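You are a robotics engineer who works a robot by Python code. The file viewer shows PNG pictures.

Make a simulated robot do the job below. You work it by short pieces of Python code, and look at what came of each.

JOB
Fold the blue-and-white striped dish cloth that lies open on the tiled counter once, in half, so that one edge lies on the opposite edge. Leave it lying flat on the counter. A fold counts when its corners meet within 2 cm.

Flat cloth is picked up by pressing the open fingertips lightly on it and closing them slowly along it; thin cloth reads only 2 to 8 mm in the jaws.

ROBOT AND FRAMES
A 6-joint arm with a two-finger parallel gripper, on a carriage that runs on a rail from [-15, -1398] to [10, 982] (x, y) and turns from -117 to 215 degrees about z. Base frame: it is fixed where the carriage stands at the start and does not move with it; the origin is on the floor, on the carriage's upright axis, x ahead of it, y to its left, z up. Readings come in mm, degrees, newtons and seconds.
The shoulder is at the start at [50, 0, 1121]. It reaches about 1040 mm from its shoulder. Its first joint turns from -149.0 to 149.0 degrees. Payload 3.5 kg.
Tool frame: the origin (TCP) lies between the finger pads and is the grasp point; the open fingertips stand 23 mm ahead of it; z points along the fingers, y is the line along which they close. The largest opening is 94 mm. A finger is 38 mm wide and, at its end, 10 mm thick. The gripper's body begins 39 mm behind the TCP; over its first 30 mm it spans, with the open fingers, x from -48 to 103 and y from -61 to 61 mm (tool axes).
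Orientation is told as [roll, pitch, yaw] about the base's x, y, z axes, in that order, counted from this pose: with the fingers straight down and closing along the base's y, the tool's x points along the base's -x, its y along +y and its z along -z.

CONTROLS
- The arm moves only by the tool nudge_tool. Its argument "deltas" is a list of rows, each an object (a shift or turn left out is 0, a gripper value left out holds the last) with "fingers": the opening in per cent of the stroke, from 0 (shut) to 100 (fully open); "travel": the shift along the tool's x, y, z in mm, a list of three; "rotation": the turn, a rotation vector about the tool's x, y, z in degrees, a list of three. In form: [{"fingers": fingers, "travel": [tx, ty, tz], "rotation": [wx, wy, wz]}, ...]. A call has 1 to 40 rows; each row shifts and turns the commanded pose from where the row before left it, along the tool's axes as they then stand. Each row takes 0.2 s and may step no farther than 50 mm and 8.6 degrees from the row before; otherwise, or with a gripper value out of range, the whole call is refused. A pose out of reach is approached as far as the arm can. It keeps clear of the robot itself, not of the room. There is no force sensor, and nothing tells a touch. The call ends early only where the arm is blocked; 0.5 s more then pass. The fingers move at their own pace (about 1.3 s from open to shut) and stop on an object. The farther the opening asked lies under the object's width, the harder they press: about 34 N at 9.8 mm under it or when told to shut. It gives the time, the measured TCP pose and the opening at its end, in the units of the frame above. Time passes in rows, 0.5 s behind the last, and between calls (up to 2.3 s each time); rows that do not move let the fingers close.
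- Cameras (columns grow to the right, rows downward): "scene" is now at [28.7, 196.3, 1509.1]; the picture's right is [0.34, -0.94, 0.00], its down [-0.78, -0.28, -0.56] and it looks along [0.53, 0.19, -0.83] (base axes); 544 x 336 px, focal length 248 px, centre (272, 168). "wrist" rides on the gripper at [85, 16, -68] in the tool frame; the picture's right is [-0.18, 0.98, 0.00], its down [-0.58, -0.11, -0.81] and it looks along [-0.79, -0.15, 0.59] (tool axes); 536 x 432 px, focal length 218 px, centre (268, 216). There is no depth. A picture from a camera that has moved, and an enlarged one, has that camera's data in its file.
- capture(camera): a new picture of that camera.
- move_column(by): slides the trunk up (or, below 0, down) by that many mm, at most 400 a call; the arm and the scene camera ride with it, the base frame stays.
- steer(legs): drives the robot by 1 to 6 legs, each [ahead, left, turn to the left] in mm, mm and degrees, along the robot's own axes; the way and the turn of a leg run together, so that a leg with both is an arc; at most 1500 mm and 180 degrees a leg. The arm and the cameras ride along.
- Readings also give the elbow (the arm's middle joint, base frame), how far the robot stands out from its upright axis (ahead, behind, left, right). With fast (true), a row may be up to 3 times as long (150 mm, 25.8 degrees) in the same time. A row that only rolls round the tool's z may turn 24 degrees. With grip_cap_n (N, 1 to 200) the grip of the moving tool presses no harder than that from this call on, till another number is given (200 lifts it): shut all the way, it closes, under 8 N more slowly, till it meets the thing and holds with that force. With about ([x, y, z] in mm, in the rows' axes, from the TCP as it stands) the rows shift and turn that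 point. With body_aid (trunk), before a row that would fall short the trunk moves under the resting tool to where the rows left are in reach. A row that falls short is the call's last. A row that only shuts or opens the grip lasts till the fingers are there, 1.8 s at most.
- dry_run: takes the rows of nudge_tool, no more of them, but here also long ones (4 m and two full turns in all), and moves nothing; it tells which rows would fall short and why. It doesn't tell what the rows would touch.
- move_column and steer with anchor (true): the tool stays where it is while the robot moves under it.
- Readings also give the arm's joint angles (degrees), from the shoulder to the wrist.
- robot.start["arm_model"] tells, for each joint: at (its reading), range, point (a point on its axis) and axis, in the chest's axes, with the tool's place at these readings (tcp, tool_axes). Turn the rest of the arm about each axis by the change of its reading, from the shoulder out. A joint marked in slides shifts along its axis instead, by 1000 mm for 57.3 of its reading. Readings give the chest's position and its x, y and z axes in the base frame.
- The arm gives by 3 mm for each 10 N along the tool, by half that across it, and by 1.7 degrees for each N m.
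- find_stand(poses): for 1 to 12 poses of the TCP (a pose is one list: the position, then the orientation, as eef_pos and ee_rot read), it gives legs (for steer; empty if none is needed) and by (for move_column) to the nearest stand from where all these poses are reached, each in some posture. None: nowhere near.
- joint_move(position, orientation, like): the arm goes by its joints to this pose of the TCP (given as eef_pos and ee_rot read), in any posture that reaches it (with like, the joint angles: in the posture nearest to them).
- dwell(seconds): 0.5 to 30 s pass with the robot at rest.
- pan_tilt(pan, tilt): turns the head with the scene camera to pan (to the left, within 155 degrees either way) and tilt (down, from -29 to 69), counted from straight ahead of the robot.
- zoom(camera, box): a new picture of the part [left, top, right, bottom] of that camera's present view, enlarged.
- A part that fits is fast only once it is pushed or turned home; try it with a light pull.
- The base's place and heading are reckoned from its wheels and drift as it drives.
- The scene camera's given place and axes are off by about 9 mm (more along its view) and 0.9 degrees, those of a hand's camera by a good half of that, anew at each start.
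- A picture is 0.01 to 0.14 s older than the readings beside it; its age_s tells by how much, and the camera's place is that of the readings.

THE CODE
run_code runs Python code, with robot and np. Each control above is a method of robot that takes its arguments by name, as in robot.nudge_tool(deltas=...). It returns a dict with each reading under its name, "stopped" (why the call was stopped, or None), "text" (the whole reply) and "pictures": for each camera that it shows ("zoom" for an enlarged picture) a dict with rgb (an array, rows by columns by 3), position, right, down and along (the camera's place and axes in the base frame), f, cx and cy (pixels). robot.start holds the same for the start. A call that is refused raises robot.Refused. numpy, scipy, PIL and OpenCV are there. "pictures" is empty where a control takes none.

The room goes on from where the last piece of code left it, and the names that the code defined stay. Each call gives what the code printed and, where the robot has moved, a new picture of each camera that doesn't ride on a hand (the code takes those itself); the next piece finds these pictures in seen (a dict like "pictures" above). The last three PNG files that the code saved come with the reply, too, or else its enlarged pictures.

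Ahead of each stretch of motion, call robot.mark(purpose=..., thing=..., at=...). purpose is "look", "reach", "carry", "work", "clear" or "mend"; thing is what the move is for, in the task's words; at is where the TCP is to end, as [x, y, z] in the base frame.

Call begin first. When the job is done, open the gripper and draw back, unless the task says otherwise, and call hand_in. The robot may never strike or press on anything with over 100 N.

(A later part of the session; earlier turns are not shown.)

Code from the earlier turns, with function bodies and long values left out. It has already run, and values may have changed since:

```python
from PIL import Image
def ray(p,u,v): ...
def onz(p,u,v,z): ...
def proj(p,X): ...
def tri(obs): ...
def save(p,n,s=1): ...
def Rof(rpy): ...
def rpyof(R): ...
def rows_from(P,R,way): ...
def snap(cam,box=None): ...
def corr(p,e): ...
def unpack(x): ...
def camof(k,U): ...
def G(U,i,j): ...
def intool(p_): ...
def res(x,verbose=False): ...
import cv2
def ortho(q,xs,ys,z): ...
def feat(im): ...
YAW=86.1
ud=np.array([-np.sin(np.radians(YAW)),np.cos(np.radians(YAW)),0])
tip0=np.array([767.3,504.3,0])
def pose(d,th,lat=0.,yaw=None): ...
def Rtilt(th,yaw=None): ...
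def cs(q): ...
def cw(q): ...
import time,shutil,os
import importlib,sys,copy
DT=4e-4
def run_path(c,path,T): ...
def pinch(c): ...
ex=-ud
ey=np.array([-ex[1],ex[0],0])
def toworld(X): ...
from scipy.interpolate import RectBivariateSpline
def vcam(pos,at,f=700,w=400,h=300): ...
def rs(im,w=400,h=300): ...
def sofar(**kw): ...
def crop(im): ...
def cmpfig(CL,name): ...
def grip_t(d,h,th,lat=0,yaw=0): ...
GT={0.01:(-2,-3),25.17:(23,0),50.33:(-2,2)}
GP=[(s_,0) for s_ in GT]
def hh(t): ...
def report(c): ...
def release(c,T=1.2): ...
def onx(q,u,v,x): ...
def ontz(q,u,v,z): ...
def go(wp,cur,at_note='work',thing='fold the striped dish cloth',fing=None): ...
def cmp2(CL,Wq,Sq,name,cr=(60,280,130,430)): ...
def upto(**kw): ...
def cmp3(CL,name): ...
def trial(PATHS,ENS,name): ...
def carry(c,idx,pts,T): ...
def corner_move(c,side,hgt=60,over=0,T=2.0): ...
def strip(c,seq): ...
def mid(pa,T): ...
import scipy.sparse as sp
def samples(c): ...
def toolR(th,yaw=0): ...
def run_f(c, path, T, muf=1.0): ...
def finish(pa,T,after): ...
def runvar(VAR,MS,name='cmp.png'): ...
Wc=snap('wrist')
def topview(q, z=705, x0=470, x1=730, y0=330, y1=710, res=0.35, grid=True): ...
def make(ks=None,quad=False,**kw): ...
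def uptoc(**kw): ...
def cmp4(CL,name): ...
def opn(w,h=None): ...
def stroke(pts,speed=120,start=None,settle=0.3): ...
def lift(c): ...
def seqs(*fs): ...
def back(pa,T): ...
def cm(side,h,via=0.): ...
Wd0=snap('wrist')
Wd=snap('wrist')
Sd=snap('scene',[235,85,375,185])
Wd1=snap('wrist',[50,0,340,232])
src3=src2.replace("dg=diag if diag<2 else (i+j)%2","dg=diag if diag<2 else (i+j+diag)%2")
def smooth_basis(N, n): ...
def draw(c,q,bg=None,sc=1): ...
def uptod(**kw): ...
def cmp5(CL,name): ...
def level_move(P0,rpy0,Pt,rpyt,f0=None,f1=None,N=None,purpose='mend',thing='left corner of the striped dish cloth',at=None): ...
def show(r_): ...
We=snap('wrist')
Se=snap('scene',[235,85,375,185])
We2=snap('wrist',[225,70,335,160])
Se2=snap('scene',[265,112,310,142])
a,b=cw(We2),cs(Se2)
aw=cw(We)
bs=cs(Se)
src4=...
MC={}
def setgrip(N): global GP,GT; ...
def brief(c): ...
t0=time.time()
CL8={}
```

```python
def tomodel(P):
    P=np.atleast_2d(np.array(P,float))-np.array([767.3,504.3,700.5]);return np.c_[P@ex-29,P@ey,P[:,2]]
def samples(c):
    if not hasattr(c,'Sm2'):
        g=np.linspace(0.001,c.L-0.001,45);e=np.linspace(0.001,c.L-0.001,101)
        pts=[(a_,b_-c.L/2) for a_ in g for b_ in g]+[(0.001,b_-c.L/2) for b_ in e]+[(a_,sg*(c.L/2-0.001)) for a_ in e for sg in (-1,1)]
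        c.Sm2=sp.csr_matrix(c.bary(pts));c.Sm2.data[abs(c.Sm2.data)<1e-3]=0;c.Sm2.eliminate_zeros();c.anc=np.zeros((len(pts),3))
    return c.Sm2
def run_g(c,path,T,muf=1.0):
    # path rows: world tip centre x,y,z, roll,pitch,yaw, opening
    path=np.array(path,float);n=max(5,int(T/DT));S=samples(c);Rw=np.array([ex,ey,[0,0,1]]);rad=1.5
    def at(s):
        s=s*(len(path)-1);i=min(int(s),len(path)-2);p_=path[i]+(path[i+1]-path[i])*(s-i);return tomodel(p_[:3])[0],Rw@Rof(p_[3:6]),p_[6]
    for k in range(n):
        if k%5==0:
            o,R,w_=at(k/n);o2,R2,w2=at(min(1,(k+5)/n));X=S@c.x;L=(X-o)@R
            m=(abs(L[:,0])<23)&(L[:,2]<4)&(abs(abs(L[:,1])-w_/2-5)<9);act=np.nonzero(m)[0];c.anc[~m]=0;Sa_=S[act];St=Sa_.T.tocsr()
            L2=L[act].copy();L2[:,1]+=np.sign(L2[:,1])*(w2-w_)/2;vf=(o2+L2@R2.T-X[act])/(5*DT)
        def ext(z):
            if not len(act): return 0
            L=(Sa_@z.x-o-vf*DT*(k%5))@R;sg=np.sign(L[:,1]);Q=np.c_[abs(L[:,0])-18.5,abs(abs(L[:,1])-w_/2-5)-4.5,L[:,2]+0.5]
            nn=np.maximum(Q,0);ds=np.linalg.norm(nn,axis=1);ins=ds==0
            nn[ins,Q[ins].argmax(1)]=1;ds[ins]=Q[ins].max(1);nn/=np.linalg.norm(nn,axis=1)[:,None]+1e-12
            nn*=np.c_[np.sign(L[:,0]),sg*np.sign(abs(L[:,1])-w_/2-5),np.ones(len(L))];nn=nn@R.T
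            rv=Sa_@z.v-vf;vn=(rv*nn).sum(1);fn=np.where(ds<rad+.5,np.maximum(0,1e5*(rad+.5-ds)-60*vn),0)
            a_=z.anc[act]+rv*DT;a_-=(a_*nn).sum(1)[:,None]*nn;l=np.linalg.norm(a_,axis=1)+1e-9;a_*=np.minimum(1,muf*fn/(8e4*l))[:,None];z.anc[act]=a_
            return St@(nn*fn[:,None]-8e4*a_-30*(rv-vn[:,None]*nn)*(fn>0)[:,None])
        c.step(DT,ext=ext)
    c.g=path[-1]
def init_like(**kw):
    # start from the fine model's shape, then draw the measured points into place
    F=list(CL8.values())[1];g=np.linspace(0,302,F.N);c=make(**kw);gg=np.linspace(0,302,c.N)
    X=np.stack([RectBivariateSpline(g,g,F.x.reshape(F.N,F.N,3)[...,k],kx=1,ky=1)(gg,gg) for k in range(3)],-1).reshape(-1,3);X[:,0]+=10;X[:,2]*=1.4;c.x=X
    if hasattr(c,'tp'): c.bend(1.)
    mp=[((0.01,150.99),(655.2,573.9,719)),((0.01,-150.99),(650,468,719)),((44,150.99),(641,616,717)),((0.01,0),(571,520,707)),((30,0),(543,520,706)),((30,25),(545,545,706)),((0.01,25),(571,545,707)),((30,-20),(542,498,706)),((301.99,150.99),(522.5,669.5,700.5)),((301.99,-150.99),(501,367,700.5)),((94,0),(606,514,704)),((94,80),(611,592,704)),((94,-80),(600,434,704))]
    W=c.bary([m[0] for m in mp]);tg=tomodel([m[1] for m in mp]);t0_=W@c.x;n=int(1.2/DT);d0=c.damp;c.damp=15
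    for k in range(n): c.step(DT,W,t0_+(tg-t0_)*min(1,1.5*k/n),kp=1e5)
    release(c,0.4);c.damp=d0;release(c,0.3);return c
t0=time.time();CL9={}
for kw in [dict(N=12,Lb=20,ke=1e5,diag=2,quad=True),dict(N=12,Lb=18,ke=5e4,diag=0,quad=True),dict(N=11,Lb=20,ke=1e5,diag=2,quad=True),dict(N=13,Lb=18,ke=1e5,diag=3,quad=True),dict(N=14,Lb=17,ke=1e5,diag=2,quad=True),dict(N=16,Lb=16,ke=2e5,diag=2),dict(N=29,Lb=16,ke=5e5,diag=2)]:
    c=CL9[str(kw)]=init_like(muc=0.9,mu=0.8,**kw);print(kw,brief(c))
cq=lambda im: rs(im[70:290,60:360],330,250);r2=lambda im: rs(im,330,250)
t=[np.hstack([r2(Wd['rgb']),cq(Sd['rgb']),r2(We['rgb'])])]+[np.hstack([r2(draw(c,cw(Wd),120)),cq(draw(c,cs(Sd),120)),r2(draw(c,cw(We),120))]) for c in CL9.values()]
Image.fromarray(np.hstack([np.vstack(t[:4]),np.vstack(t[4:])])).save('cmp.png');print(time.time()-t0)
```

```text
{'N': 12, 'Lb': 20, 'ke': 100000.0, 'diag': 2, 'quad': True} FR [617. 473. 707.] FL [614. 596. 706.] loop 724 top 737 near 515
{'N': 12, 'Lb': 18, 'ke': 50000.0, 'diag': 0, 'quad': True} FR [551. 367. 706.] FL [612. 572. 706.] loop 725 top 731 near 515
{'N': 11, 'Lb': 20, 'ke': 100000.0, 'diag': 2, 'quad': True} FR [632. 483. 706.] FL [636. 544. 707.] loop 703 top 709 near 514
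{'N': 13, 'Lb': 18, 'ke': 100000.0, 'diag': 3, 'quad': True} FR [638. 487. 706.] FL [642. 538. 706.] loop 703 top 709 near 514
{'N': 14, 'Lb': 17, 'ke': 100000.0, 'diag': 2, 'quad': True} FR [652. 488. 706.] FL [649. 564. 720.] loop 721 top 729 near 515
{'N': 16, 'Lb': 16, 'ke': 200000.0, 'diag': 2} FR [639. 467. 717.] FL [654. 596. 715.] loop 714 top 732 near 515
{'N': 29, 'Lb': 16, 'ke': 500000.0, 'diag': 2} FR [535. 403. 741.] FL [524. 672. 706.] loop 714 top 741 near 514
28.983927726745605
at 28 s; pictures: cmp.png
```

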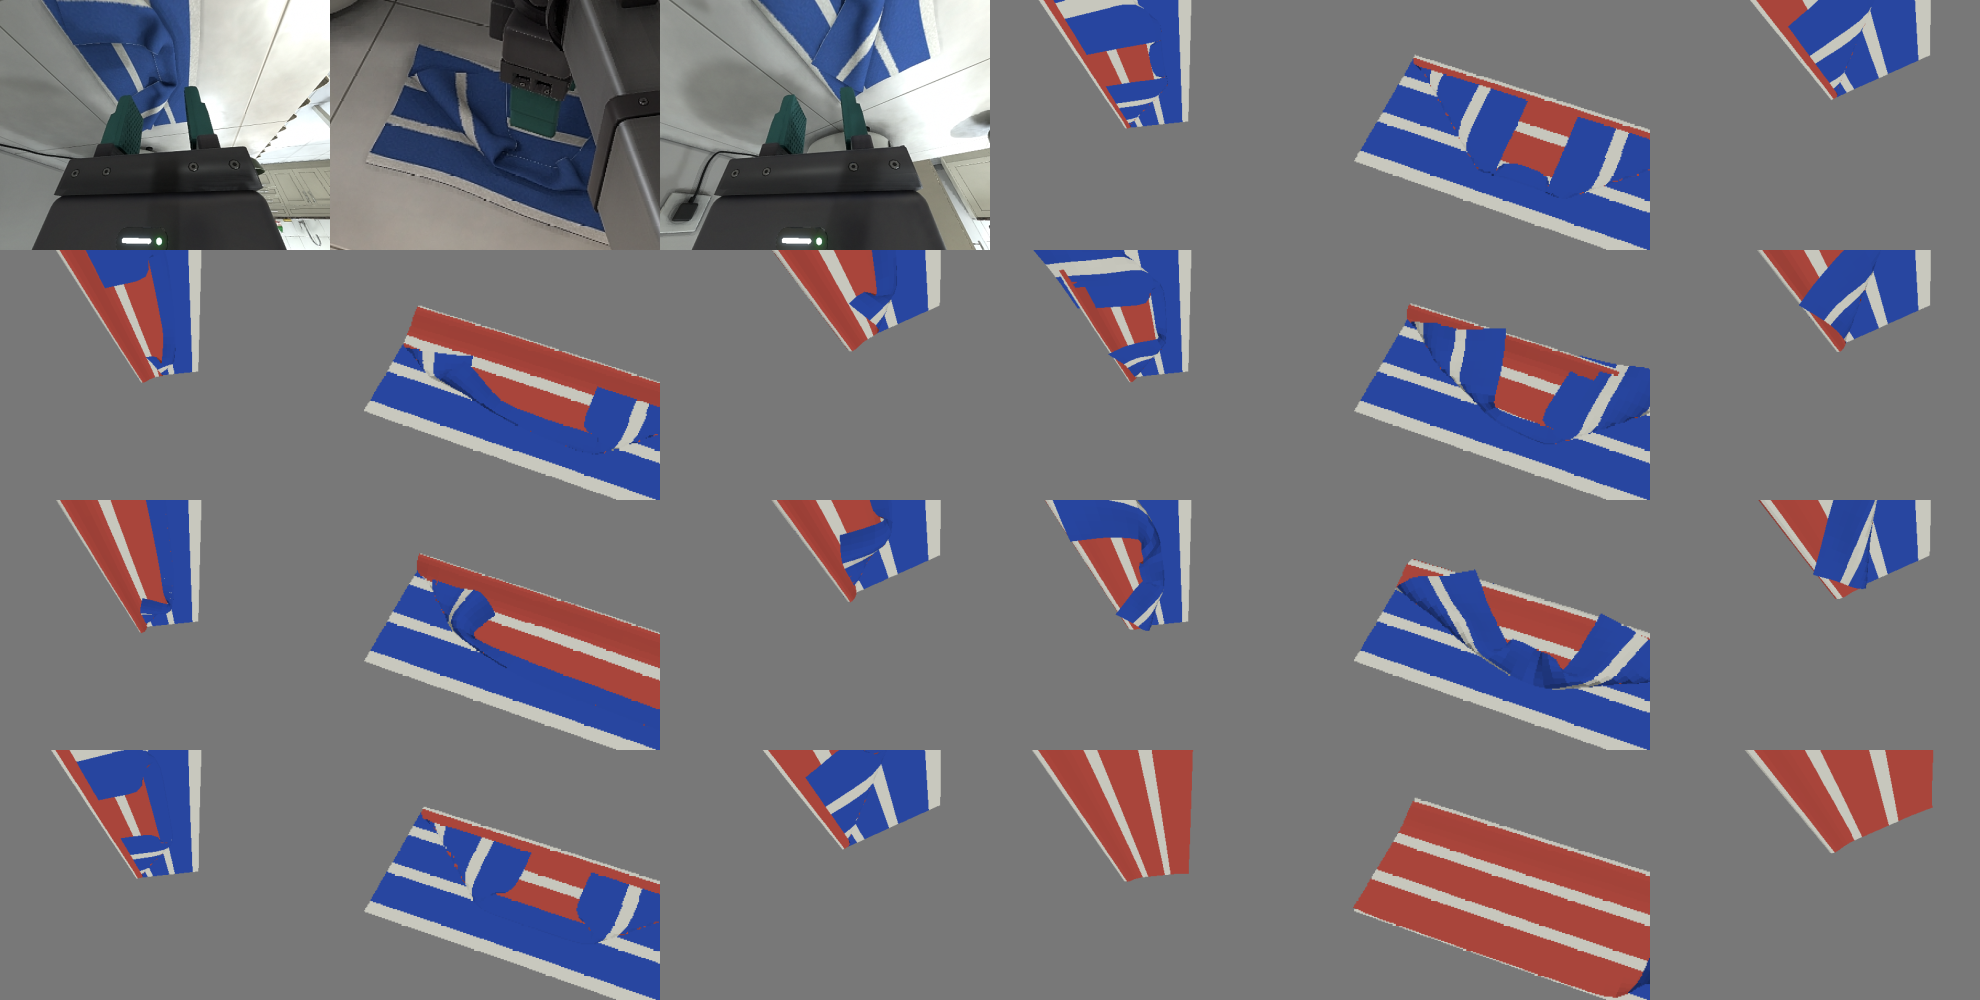

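```python
M14,M16b,M29=list(CL9.values())[4],list(CL9.values())[5],list(CL8.values())[1]
for M in (M14,M16b,M29): samples(M)
VL=vcam([430,800,1100],[600,520,705],f=420,w=250,h=220)
def push(c,side,dz,w=94,gap=3,ims=None,turn=0):
    N=c.N;i,j=(0,N*(N-1)) if side=='R' else (N-1,N*N-1);X=toworld(c.x);C=X[i];Tg=X[j]
    u=Tg-C;u[2]=0;L=np.linalg.norm(u);u/=L;yaw=np.degrees(np.arctan2(-u[0],u[1]))+turn
    z=max(C[2]-dz,705.5);p0=C+u*(w/2-gap)
    P=lambda s,z_: np.r_[(p0+u*s)[:2],z_,0,0,yaw,w]
    run_g(c,[P(0,z+12),P(0,z)],0.25)
    for s0,s1 in ((0,50),(50,110),(110,L+10)):
        run_g(c,[P(s0,z),P(s1,z)],(s1-s0)/130)
        if ims is not None: ims.append(draw(c,VL,120))
    release(c,0.4);ims.append(draw(c,VL,120));print(side,dz,report(c),brief(c))
t0=time.time();out=[]
for M in (M14,M16b,M29):
    row=[]
    for dz in (4,8): push(copy.deepcopy(M),'L',dz,ims=row)
    out.append(np.hstack(row))
Image.fromarray(np.vstack(out)).save('cmp.png');print(time.time()-t0)
```

```text
L 4 R [127. 140.] L [ 73. -50.] near -283 top 26 FR [642. 502. 714.] FL [593. 617. 706.] loop 715 top 726 near 515
L 8 R [124. 139.] L [ 25. -49.] near -283 top 18 FR [637. 502. 713.] FL [545. 621. 712.] loop 711 top 719 near 515
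L 4 R [121. 108.] L [60. -1.] near -283 top 32 FR [632. 470. 711.] FL [585. 667. 706.] loop 707 top 733 near 515
L 8 R [121. 107.] L [17. -7.] near -283 top 32 FR [631. 470. 709.] FL [541. 664. 704.] loop 705 top 733 near 515
L 4 R [ 4. -2.] L [-1. -1.] near -293 top 15 FR [498. 369. 703.] FL [513. 671. 703.] loop 715 top 715 near 504
L 8 R [ 4. -3.] L [-1. -2.] near -293 top 15 FR [498. 369. 703.] FL [512. 671. 703.] loop 715 top 715 near 504
47.47821068763733
at 28 s; pictures: cmp.png
```

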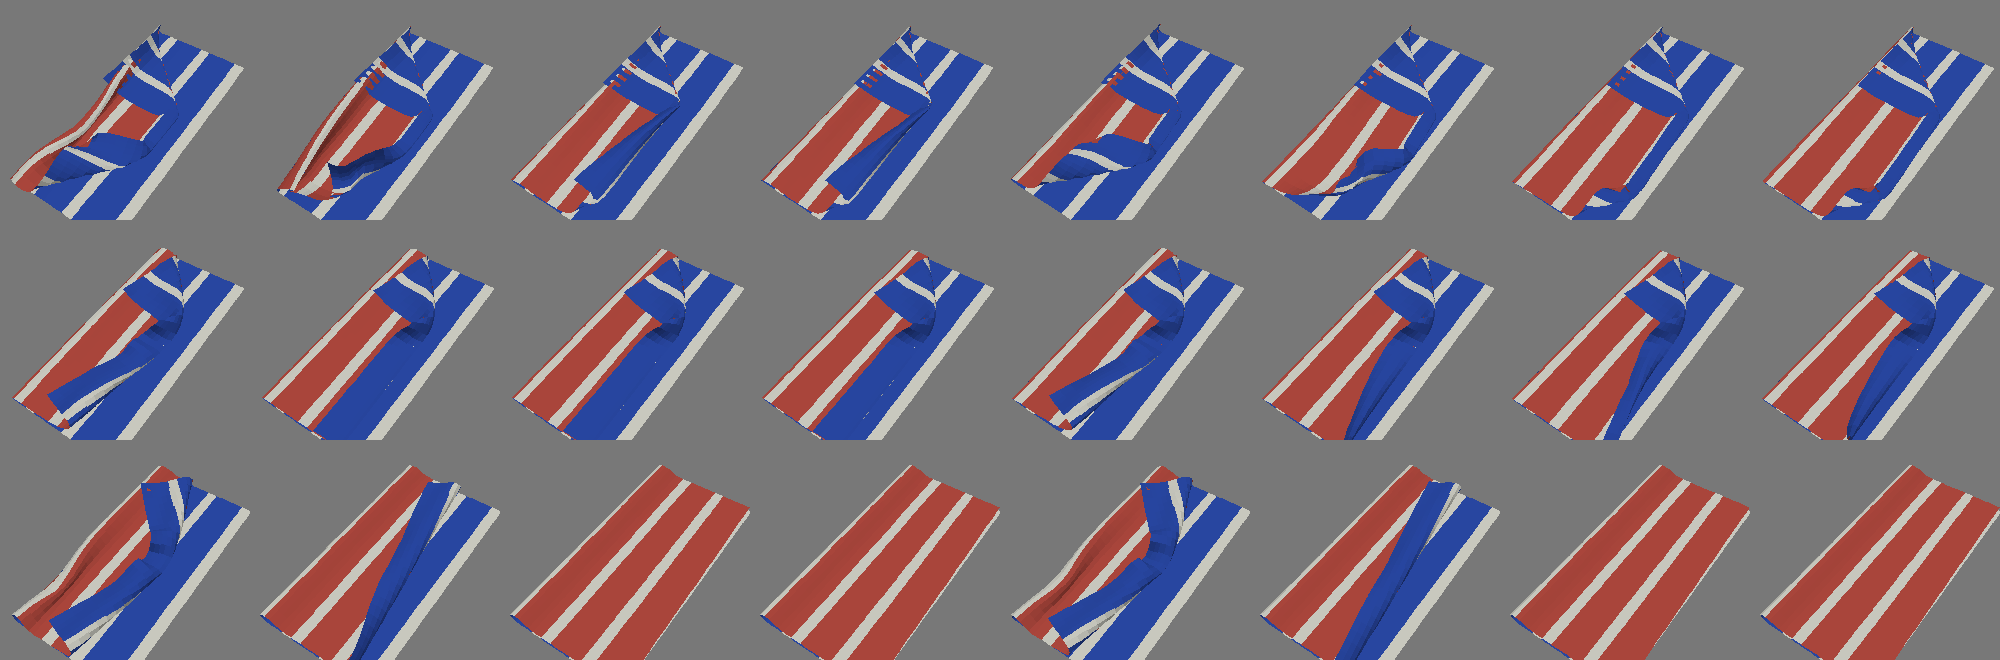

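```python
def prof(c,C0,u,g):
    # side view along the push: cloth cut within 12 mm, and the fingers
    im=np.full((150,250,3),120,np.uint8);n=np.array([-u[1],u[0],0]);X=toworld(samples(c)@c.x)-np.r_[C0[:2],700];k=1.6
    f=lambda P: (int(30+k*(P@u)),int(140-k*P[2]))
    R=Rof(g[3:6])
    for sg in (-1,1):
        pts=[f(g[:3]-np.r_[C0[:2],700]+R@np.array([0,sg*(g[6]/2+a_),b_])) for a_,b_ in ((0,0),(10,0),(10,-50),(0,-50))];cv2.fillConvexPoly(im,np.array(pts),(30,110,80))
    for P in X[abs(X@n)<10]: cv2.circle(im,f(P),1,(20,40,200),-1)
    for i in (0,c.N-1):
        P=toworld(c.x)[i]-np.r_[C0[:2],700]
        if abs(P@n)<40: cv2.circle(im,f(P),3,(255,255,0),-1)
    return im
def pad_pose(C0,u,s,z0,th,w):
    # the far pad's tip edge at s along u; wrist height as for tip z0 upright; th>0: fingers swing forward
    yaw=np.degrees(np.arctan2(-u[0],u[1]));R=Rof([th,0,yaw]);c_=np.r_[C0[:2],0]+u*s+R[:,1]*w/2;c_[2]=z0+195*(1-np.cos(np.radians(th)))
    return np.r_[c_,th,0,yaw,w]
def scoop(c,side,dz,steps,ims):
    N=c.N;i,j=(0,N*(N-1)) if side=='R' else (N-1,N*N-1);X=toworld(c.x);C=X[i].copy();u=X[j]-C;u[2]=0;u/=np.linalg.norm(u);z=max(C[2]-dz,706)
    run_g(c,[pad_pose(C,u,-3,z+12,0,94),pad_pose(C,u,-3,z,0,94)],0.25);ims.append(prof(c,C,u,c.g));pv=(-3,0,94)
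    for st in steps:
        run_g(c,[pad_pose(C,u,a_[0],z,a_[1],a_[2]) for a_ in np.linspace(pv,st,5)],max(abs(st[0]-pv[0])/80,abs(st[1]-pv[1])/40,abs(st[2]-pv[2])/72));pv=st;ims.append(prof(c,C,u,c.g))
    c.C0,c.u,c.z0=C,u,z
t0=time.time();out=[]
for steps in ([(15,0,94),(35,0,94),(55,0,94),(75,0,94),(95,0,94),(110,0,94),(130,0,94)],[(10,0,94),(25,20,60),(35,26,45),(45,26,45),(55,26,45),(65,26,45),(65,26,3)]):
    for M in (M14,M16b,M29):
        row=[];scoop(copy.deepcopy(M),'L',8,steps,row);out.append(np.hstack(row))
Image.fromarray(np.vstack(out)).save('cmp.png');print(time.time()-t0)
```

```text
50.010804653167725
at 28 s; pictures: cmp.png
```

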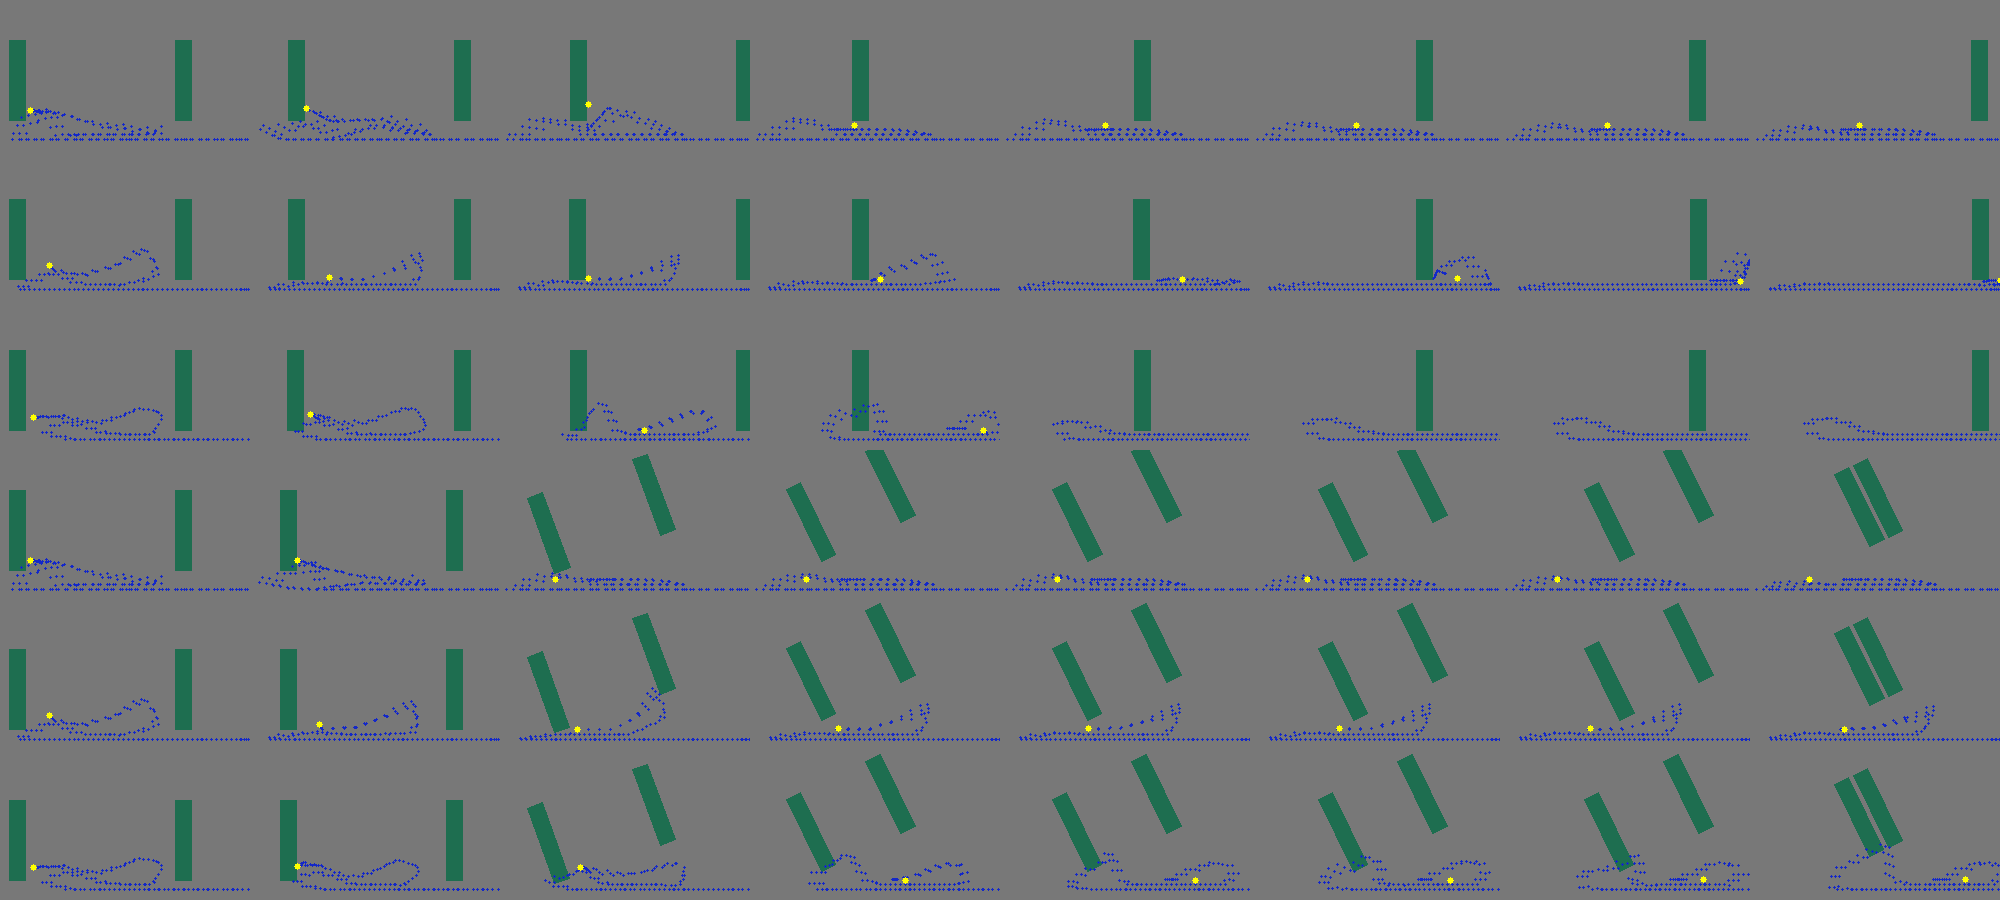

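```python
RW=np.array([ex,ey,[0,0,1]])
def weld(c):
    S=samples(c);g=c.g;o=tomodel(g[:3])[0];R=RW@Rof(g[3:6]);L=(S@c.x-o)@R
    m=np.nonzero((abs(L[:,0])<18)&(L[:,2]<-2.5)&(abs(L[:,1])<g[6]/2+0.5))[0];c.Wg=S[m];c.Lg=L[m];return len(m)
def run_w(c,path,T):
    path=np.array(path,float);n=int(T/DT);W=c.Wg;WT=W.T.tocsr();kp=min(1e5,6e5/max(1e-9,abs(W).sum(0).max())) if W.shape[0] else 0
    for k in range(n):
        if k%5==0:
            s=(k+1)/n*(len(path)-1);i=min(int(s),len(path)-2);p_=path[i]+(path[i+1]-path[i])*(s-i);tg=tomodel(p_[:3])[0]+c.Lg@(RW@Rof(p_[3:6])).T
        c.step(DT,ext=lambda z: WT@(kp*(tg-W@z.x)))
    c.g=path[-1]
def kpose(P,az,th,w):
    # P: lowest tip corner's place; az: heading of the tool's x; th>0: fingers point along az
    rpy=[0,th,az-180];R=Rof(rpy);P=np.array(P,float)
    off=R[:,0]*19*(1 if R[2,0]>0 else -1)*min(1,abs(th)/5)
    return np.r_[P+off,rpy,w]
def corner_frame(c,side):
    N=c.N;X=toworld(c.x).reshape(N,N,3);j=0 if side=='R' else N-1;d=1 if side=='R' else -1;C=X[0,j]
    a_=X[2,j]-C;b_=X[0,j+2*d]-C;a_[2]=b_[2]=0;u=a_/np.linalg.norm(a_)+b_/np.linalg.norm(b_);u/=np.linalg.norm(u)
    return C,u,X[-1,j],(131 if side=='L' else 221)
def keel(c,side,ims,th0=50,th1=-45,L=35,w=44,hrel=18):
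    C,u,Tg,az1=corner_frame(c,side);az=np.degrees(np.arctan2(u[1],u[0]))%360;P=C+u*L;P[2]=706.3
    run_g(c,[kpose(P+[0,0,18],az,th0,w),kpose(P,az,th0,w)],0.3);run_g(c,[c.g,kpose(P,az,th0,5)],0.7);n=weld(c);ims.append(draw(c,VL,120))
    u1=np.array([np.cos(np.radians(az1)),np.sin(np.radians(az1)),0]);E_=Tg-u1*(L+2);E_[2]=703+hrel
    E_=kpose(E_,az1,0,5)[:3]
    g0=c.g.copy();g1=np.r_[E_,0,th1,az1-180,5];mid_=lambda s,h_: np.r_[(g0+(g1-g0)*s)[:2],703+h_,(g0+(g1-g0)*s)[3:]]
    ga=g0.copy();ga[2]+=25;run_w(c,[g0,ga,mid_(.3,70),mid_(.65,65),g1],1.8);ims.append(draw(c,VL,120))
    g2=g1.copy();g2[6]=60;run_g(c,[g1,g2],0.7);g3=g2.copy();g3[2]+=60;run_g(c,[g2,g3],0.3);release(c,0.3);ims.append(draw(c,VL,120));print('keel',side,th0,th1,'held',n,report(c))
def across(c,side,ims,w=44,th1=0):
    C,u,Tg,az1=corner_frame(c,side);az=np.degrees(np.arctan2(u[1],u[0]))%360;P=C+u*(w/2+5);P[2]=706.3
    g0=np.r_[P,0,0,az-90,w];ga=g0.copy();ga[2]+=18;run_g(c,[ga,g0],0.3);g0[6]=5;run_g(c,[c.g,g0],0.7);n=weld(c);ims.append(draw(c,VL,120))
    u1=np.array([np.cos(np.radians(az1)),np.sin(np.radians(az1)),0]);E_=Tg-u1*(w+2);E_[2]=712
    g1=np.r_[E_,th1,0,az1-90,5];mid_=lambda s,h_: np.r_[(g0+(g1-g0)*s)[:2],703+h_,-40,0,(g0+(g1-g0)*s)[5:]]
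    ga=g0.copy();ga[2]+=10;run_w(c,[g0,ga,mid_(.4,55),mid_(.7,45),g1],1.8);ims.append(draw(c,VL,120))
    g2=g1.copy();g2[6]=60;run_g(c,[g1,g2],0.7);g3=g2.copy();g3[2]+=60;run_g(c,[g2,g3],0.3);release(c,0.3);ims.append(draw(c,VL,120));print('across',side,'held',n,report(c))
print(Rof([0,50,154-180])[:,2])
MS=[list(CL9.values())[i] for i in (0,1,4,5)]
for M in MS: samples(M)
t0=time.time();out=[]
for M in MS:
    row=[];keel(copy.deepcopy(M),'L',row);across(copy.deepcopy(M),'L',row);out.append(np.hstack(row))
Image.fromarray(np.vstack(out)).save('cmp.png');print(time.time()-t0)
```

```text
[-0.68851618  0.33581178 -0.64278761]
keel L 50 -45 held 0 R [102. 113.] L [ 95. -74.] near -283 top 27
across L held 0 R [ 99. 109.] L [ 73. -82.] near -283 top 22
keel L 50 -45 held 0 R [42. 11.] L [103. -77.] near -283 top 27
across L held 28 R [44. -2.] L [ 42. -55.] near -283 top 26
keel L 50 -45 held 0 R [136. 136.] L [ 131. -107.] near -283 top 30
across L held 18 R [121. 137.] L [ 49. -68.] near -283 top 10
keel L 50 -45 held 0 R [121. 106.] L [ 96. -12.] near -283 top 34
across L held 35 R [119. 106.] L [60. -0.] near -283 top 32
69.4299647808075
at 28 s; pictures: cmp.png
```

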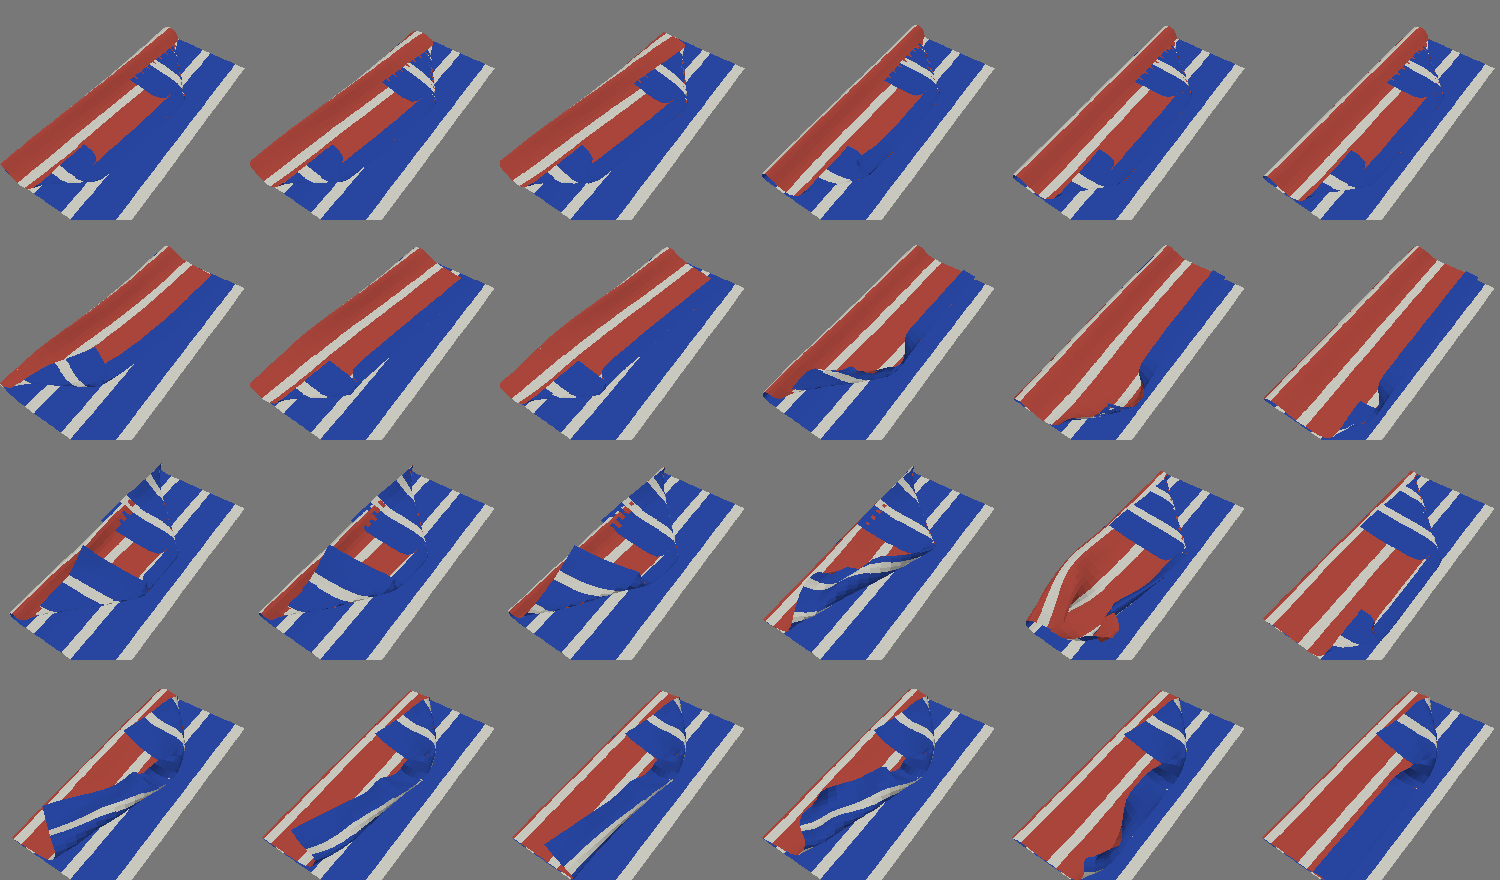

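```python
def curve3d(qa,pa,qb,pb):
    # pa, pb: polylines (2x pixels) of one edge in two views
    pb=np.array(pb,float)/2;t=np.linspace(0,len(pb)-1,400);PB=np.c_[np.interp(t,np.arange(len(pb)),pb[:,0]),np.interp(t,np.arange(len(pb)),pb[:,1])];out=[]
    for u,v in np.array(pa,float)/2:
        r_=[tri([(qa,u,v),(qb,*p_)]) for p_ in PB];k=int(np.argmin([e[1][0] for e in r_]));out.append(np.r_[r_[k][0],r_[k][1][0]].round(1))
    return np.array(out)
We3=snap('wrist',[235,0,385,120]); save(We3,'a.png',2)
print('left far edge: low wrist view x high wrist view')
print(curve3d(cw(Wc),[(350,505),(370,484),(390,466),(410,452),(428,443)],cw(We),[(494,220),(512,180),(532,140),(553,97),(575,55),(590,22),(603,0)]))
print('scene x wrist(d)')
print(curve3d(cw(Wd1),[(610,615),(645,590),(680,568),(720,545),(768,519)],cs(Se2),[(594,283),(594,400),(595,500),(600,580),(608,635),(622,670)]))
print('right far edge: two wrist heights')
print(curve3d(cw(Wd1),[(256,288),(340,279),(420,272),(490,274),(550,277),(620,283),(690,299),(730,332),(762,350)],cw(Wd0),[(104,297),(170,289),(230,282),(295,281),(345,283),(400,286),(430,292),(445,302),(455,325),(475,343),(500,349)]))
```

```text
left far edge: low wrist view x high wrist view
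[[6.558e+02 5.760e+02 7.142e+02 1.000e-01]
 [6.461e+02 5.728e+02 7.070e+02 0.000e+00]
 [6.360e+02 5.696e+02 7.015e+02 0.000e+00]
 [6.249e+02 5.655e+02 6.988e+02 0.000e+00]
 [6.146e+02 5.612e+02 6.989e+02 0.000e+00]]
scene x wrist(d)
[[626.6 564.4 706.    0. ]
 [614.5 560.1 704.    0. ]
 [602.5 555.5 704.2   0. ]
 [588.8 548.9 707.6   0. ]
 [575.9 543.4 717.    4.8]]
right far edge: two wrist heights
[[6.541e+02 4.701e+02 7.106e+02 0.000e+00]
 [6.388e+02 4.732e+02 7.087e+02 0.000e+00]
 [6.242e+02 4.763e+02 7.070e+02 1.000e-01]
 [6.124e+02 4.807e+02 7.047e+02 1.000e-01]
 [6.013e+02 4.840e+02 7.048e+02 1.000e-01]
 [5.887e+02 4.883e+02 7.046e+02 1.000e-01]
 [5.739e+02 4.905e+02 7.154e+02 0.000e+00]
 [5.664e+02 4.932e+02 7.269e+02 0.000e+00]
 [5.626e+02 4.987e+02 7.240e+02 5.000e-01]]
at 28 s; pictures: a.png
```

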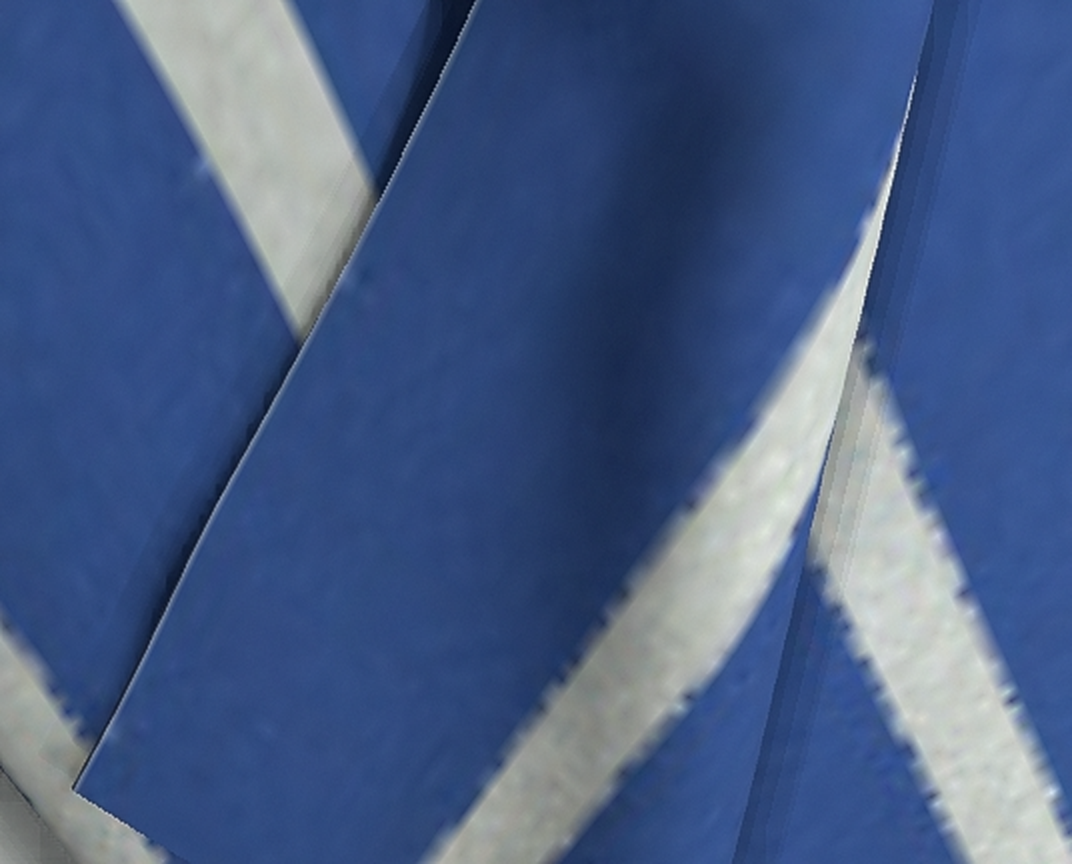

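```python
src5=src4.replace("np.minimum(s.muc*fn/sp_,400)","np.minimum(s.muc*fn/sp_,700)")
MC={};exec(src5,MC)
_S={}
def samples(c):
    if not hasattr(c,'Sm2'):
        key=(c.N,c.T.tobytes())
        if key not in _S:
            g=np.linspace(0.001,c.L-0.001,49);e=np.linspace(0.001,c.L-0.001,97)
            pts=[(a_,b_-c.L/2) for a_ in g for b_ in g]+[(0.001,b_-c.L/2) for b_ in e[1::2]]+[(a_,sg*(c.L/2-0.001)) for a_ in e[1::2] for sg in (-1,1)]
            S=sp.csr_matrix(c.bary(pts));S.data[abs(S.data)<1e-3]=0;S.eliminate_zeros();_S[key]=S
        c.Sm2=_S[key];c.anc=np.zeros((c.Sm2.shape[0],3))
    return c.Sm2
def gp(d,th,dz=10,lat=0,w=4):
    t_=tip0+ud*d;return np.r_[t_[:2],700.6+dz+195*(1-np.cos(np.radians(th))),-th,0,YAW,w]
def setgrip(N):
    global GT,GP
    GT={5:(1,-2),25.17:(21,0),48:(-1,2)};GP=[(s_,t_) for s_ in GT for t_ in GW]
def replay(gw=(0,),**kw):
    global GW
    GW=gw;c=uptoc(N=13,diag=2,**kw);c.xc=c.x.copy();samples(c)
    g=gp(205,0,10.5);g2=g.copy();g2[6]=45;run_g(c,[g,g2],0.55);release(c,0.4);return c
def score(c):
    X=toworld(c.x);Xb=toworld(c.xb);Xp=toworld(c.xp)
    return 'pinchFL %s NL %s | b FR %s | end FR %s FL %s hem %s kink %s'%(Xp[12,:2].round(0),Xp[-1,:2].round(0),Xb[0,:2].round(0),X[0].round(0),X[12].round(0),X[6].round(0),X[4].round(0))
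t0=time.time();CA={}
for kw in [dict(Lb=Lb,ke=ke) for ke in (4e4,1.5e5) for Lb in (17,21,25)]:
    c=CA[str(kw)]=replay(quad=True,muc=1.0,mu=0.8,**kw);print(kw,score(c))
cmp5(CA,'cmp.png');print(time.time()-t0)
```

```text
{'Lb': 17, 'ke': 40000.0} pinchFL [807. 653.] NL [505. 674.] | b FR [684. 414.] | end FR [637. 381. 716.] FL [643. 655. 706.] hem [591. 517. 706.] kink [608. 474. 712.]
{'Lb': 21, 'ke': 40000.0} pinchFL [807. 653.] NL [505. 674.] | b FR [685. 411.] | end FR [623. 370. 707.] FL [654. 645. 719.] hem [594. 515. 706.] kink [607. 470. 712.]
{'Lb': 25, 'ke': 40000.0} pinchFL [807. 653.] NL [505. 674.] | b FR [674. 393.] | end FR [629. 368. 709.] FL [649. 658. 709.] hem [606. 515. 706.] kink [620. 469. 714.]
{'Lb': 17, 'ke': 150000.0} pinchFL [808. 651.] NL [507. 673.] | b FR [693. 421.] | end FR [601. 367. 707.] FL [621. 663. 707.] hem [597. 516. 706.] kink [601. 468. 712.]
{'Lb': 21, 'ke': 150000.0} pinchFL [808. 651.] NL [507. 673.] | b FR [688. 414.] | end FR [598. 365. 707.] FL [619. 666. 707.] hem [608. 515. 707.] kink [605. 465. 707.]
{'Lb': 25, 'ke': 150000.0} pinchFL [808. 651.] NL [507. 673.] | b FR [666. 389.] | end FR [547. 368. 706.] FL [567. 669. 706.] hem [557. 519. 706.] kink [554. 468. 706.]
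69.42900705337524
at 28 s; pictures: cmp.png
```

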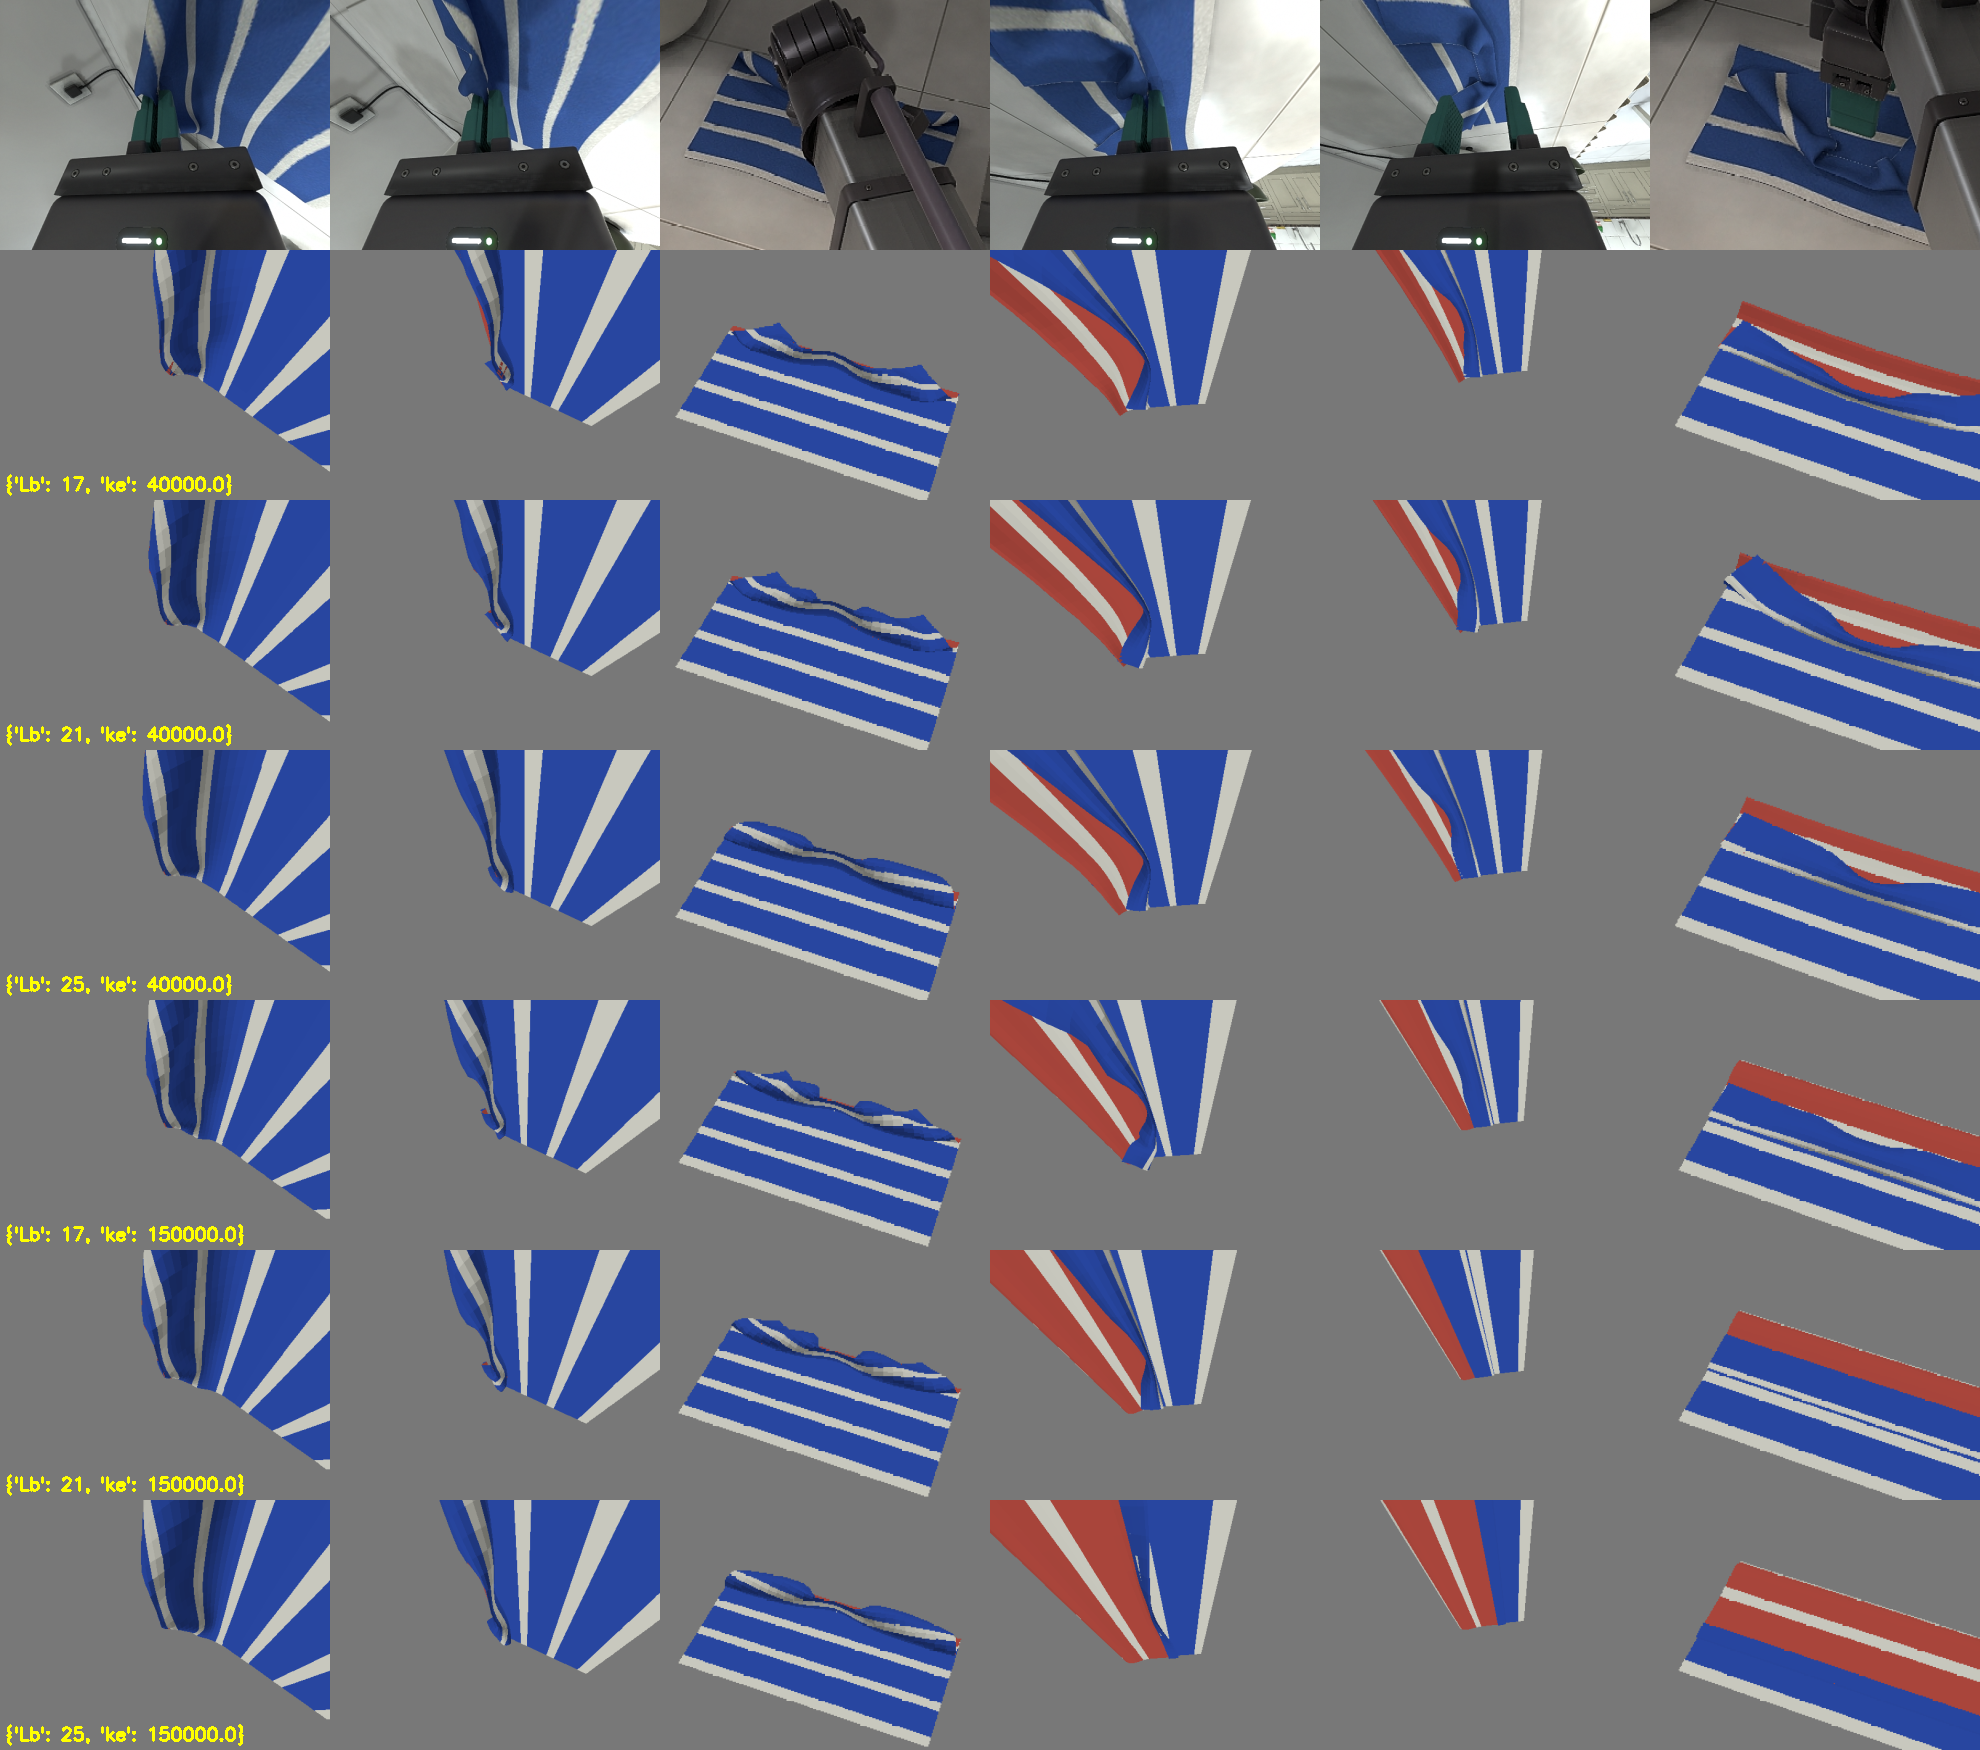

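```python
last=level_move([648.2,585.6,813.8],[0,0,62.5],[655,574,813.8],[0,0,70],f1=74.5,at=[655,574,729])
last=robot.move_column(by=-77); show(last)
Wf=snap('wrist'); save(Wf,'w.png',2)
Wf1=snap('wrist',[170,110,380,280]); save(Wf1,'a.png',2)
Sf=snap('scene',[240,75,320,135]); save(Sf,'s.png',2)
```

```text
{'t': 29.3, 'eef_pos': [654.6, 574.3, 813.9], 'ee_rot': [-0.2, 0.1, 70.0], 'grip_width': 69.9, 'trunk travel left (down, up)': [-511.0, 459.0], 'stopped': None} [1.0, -0.004, 0.0] []
{'t': 30.7, 'eef_pos': [653.6, 573.3, 736.7], 'ee_rot': [-0.2, 0.1, 70.0], 'grip_width': 69.9, 'trunk travel left (down, up)': [-434.0, 536.0], 'stopped': None} [1.0, -0.004, 0.0] []
at 31 s; pictures: scene, w.png, a.png, s.png
```

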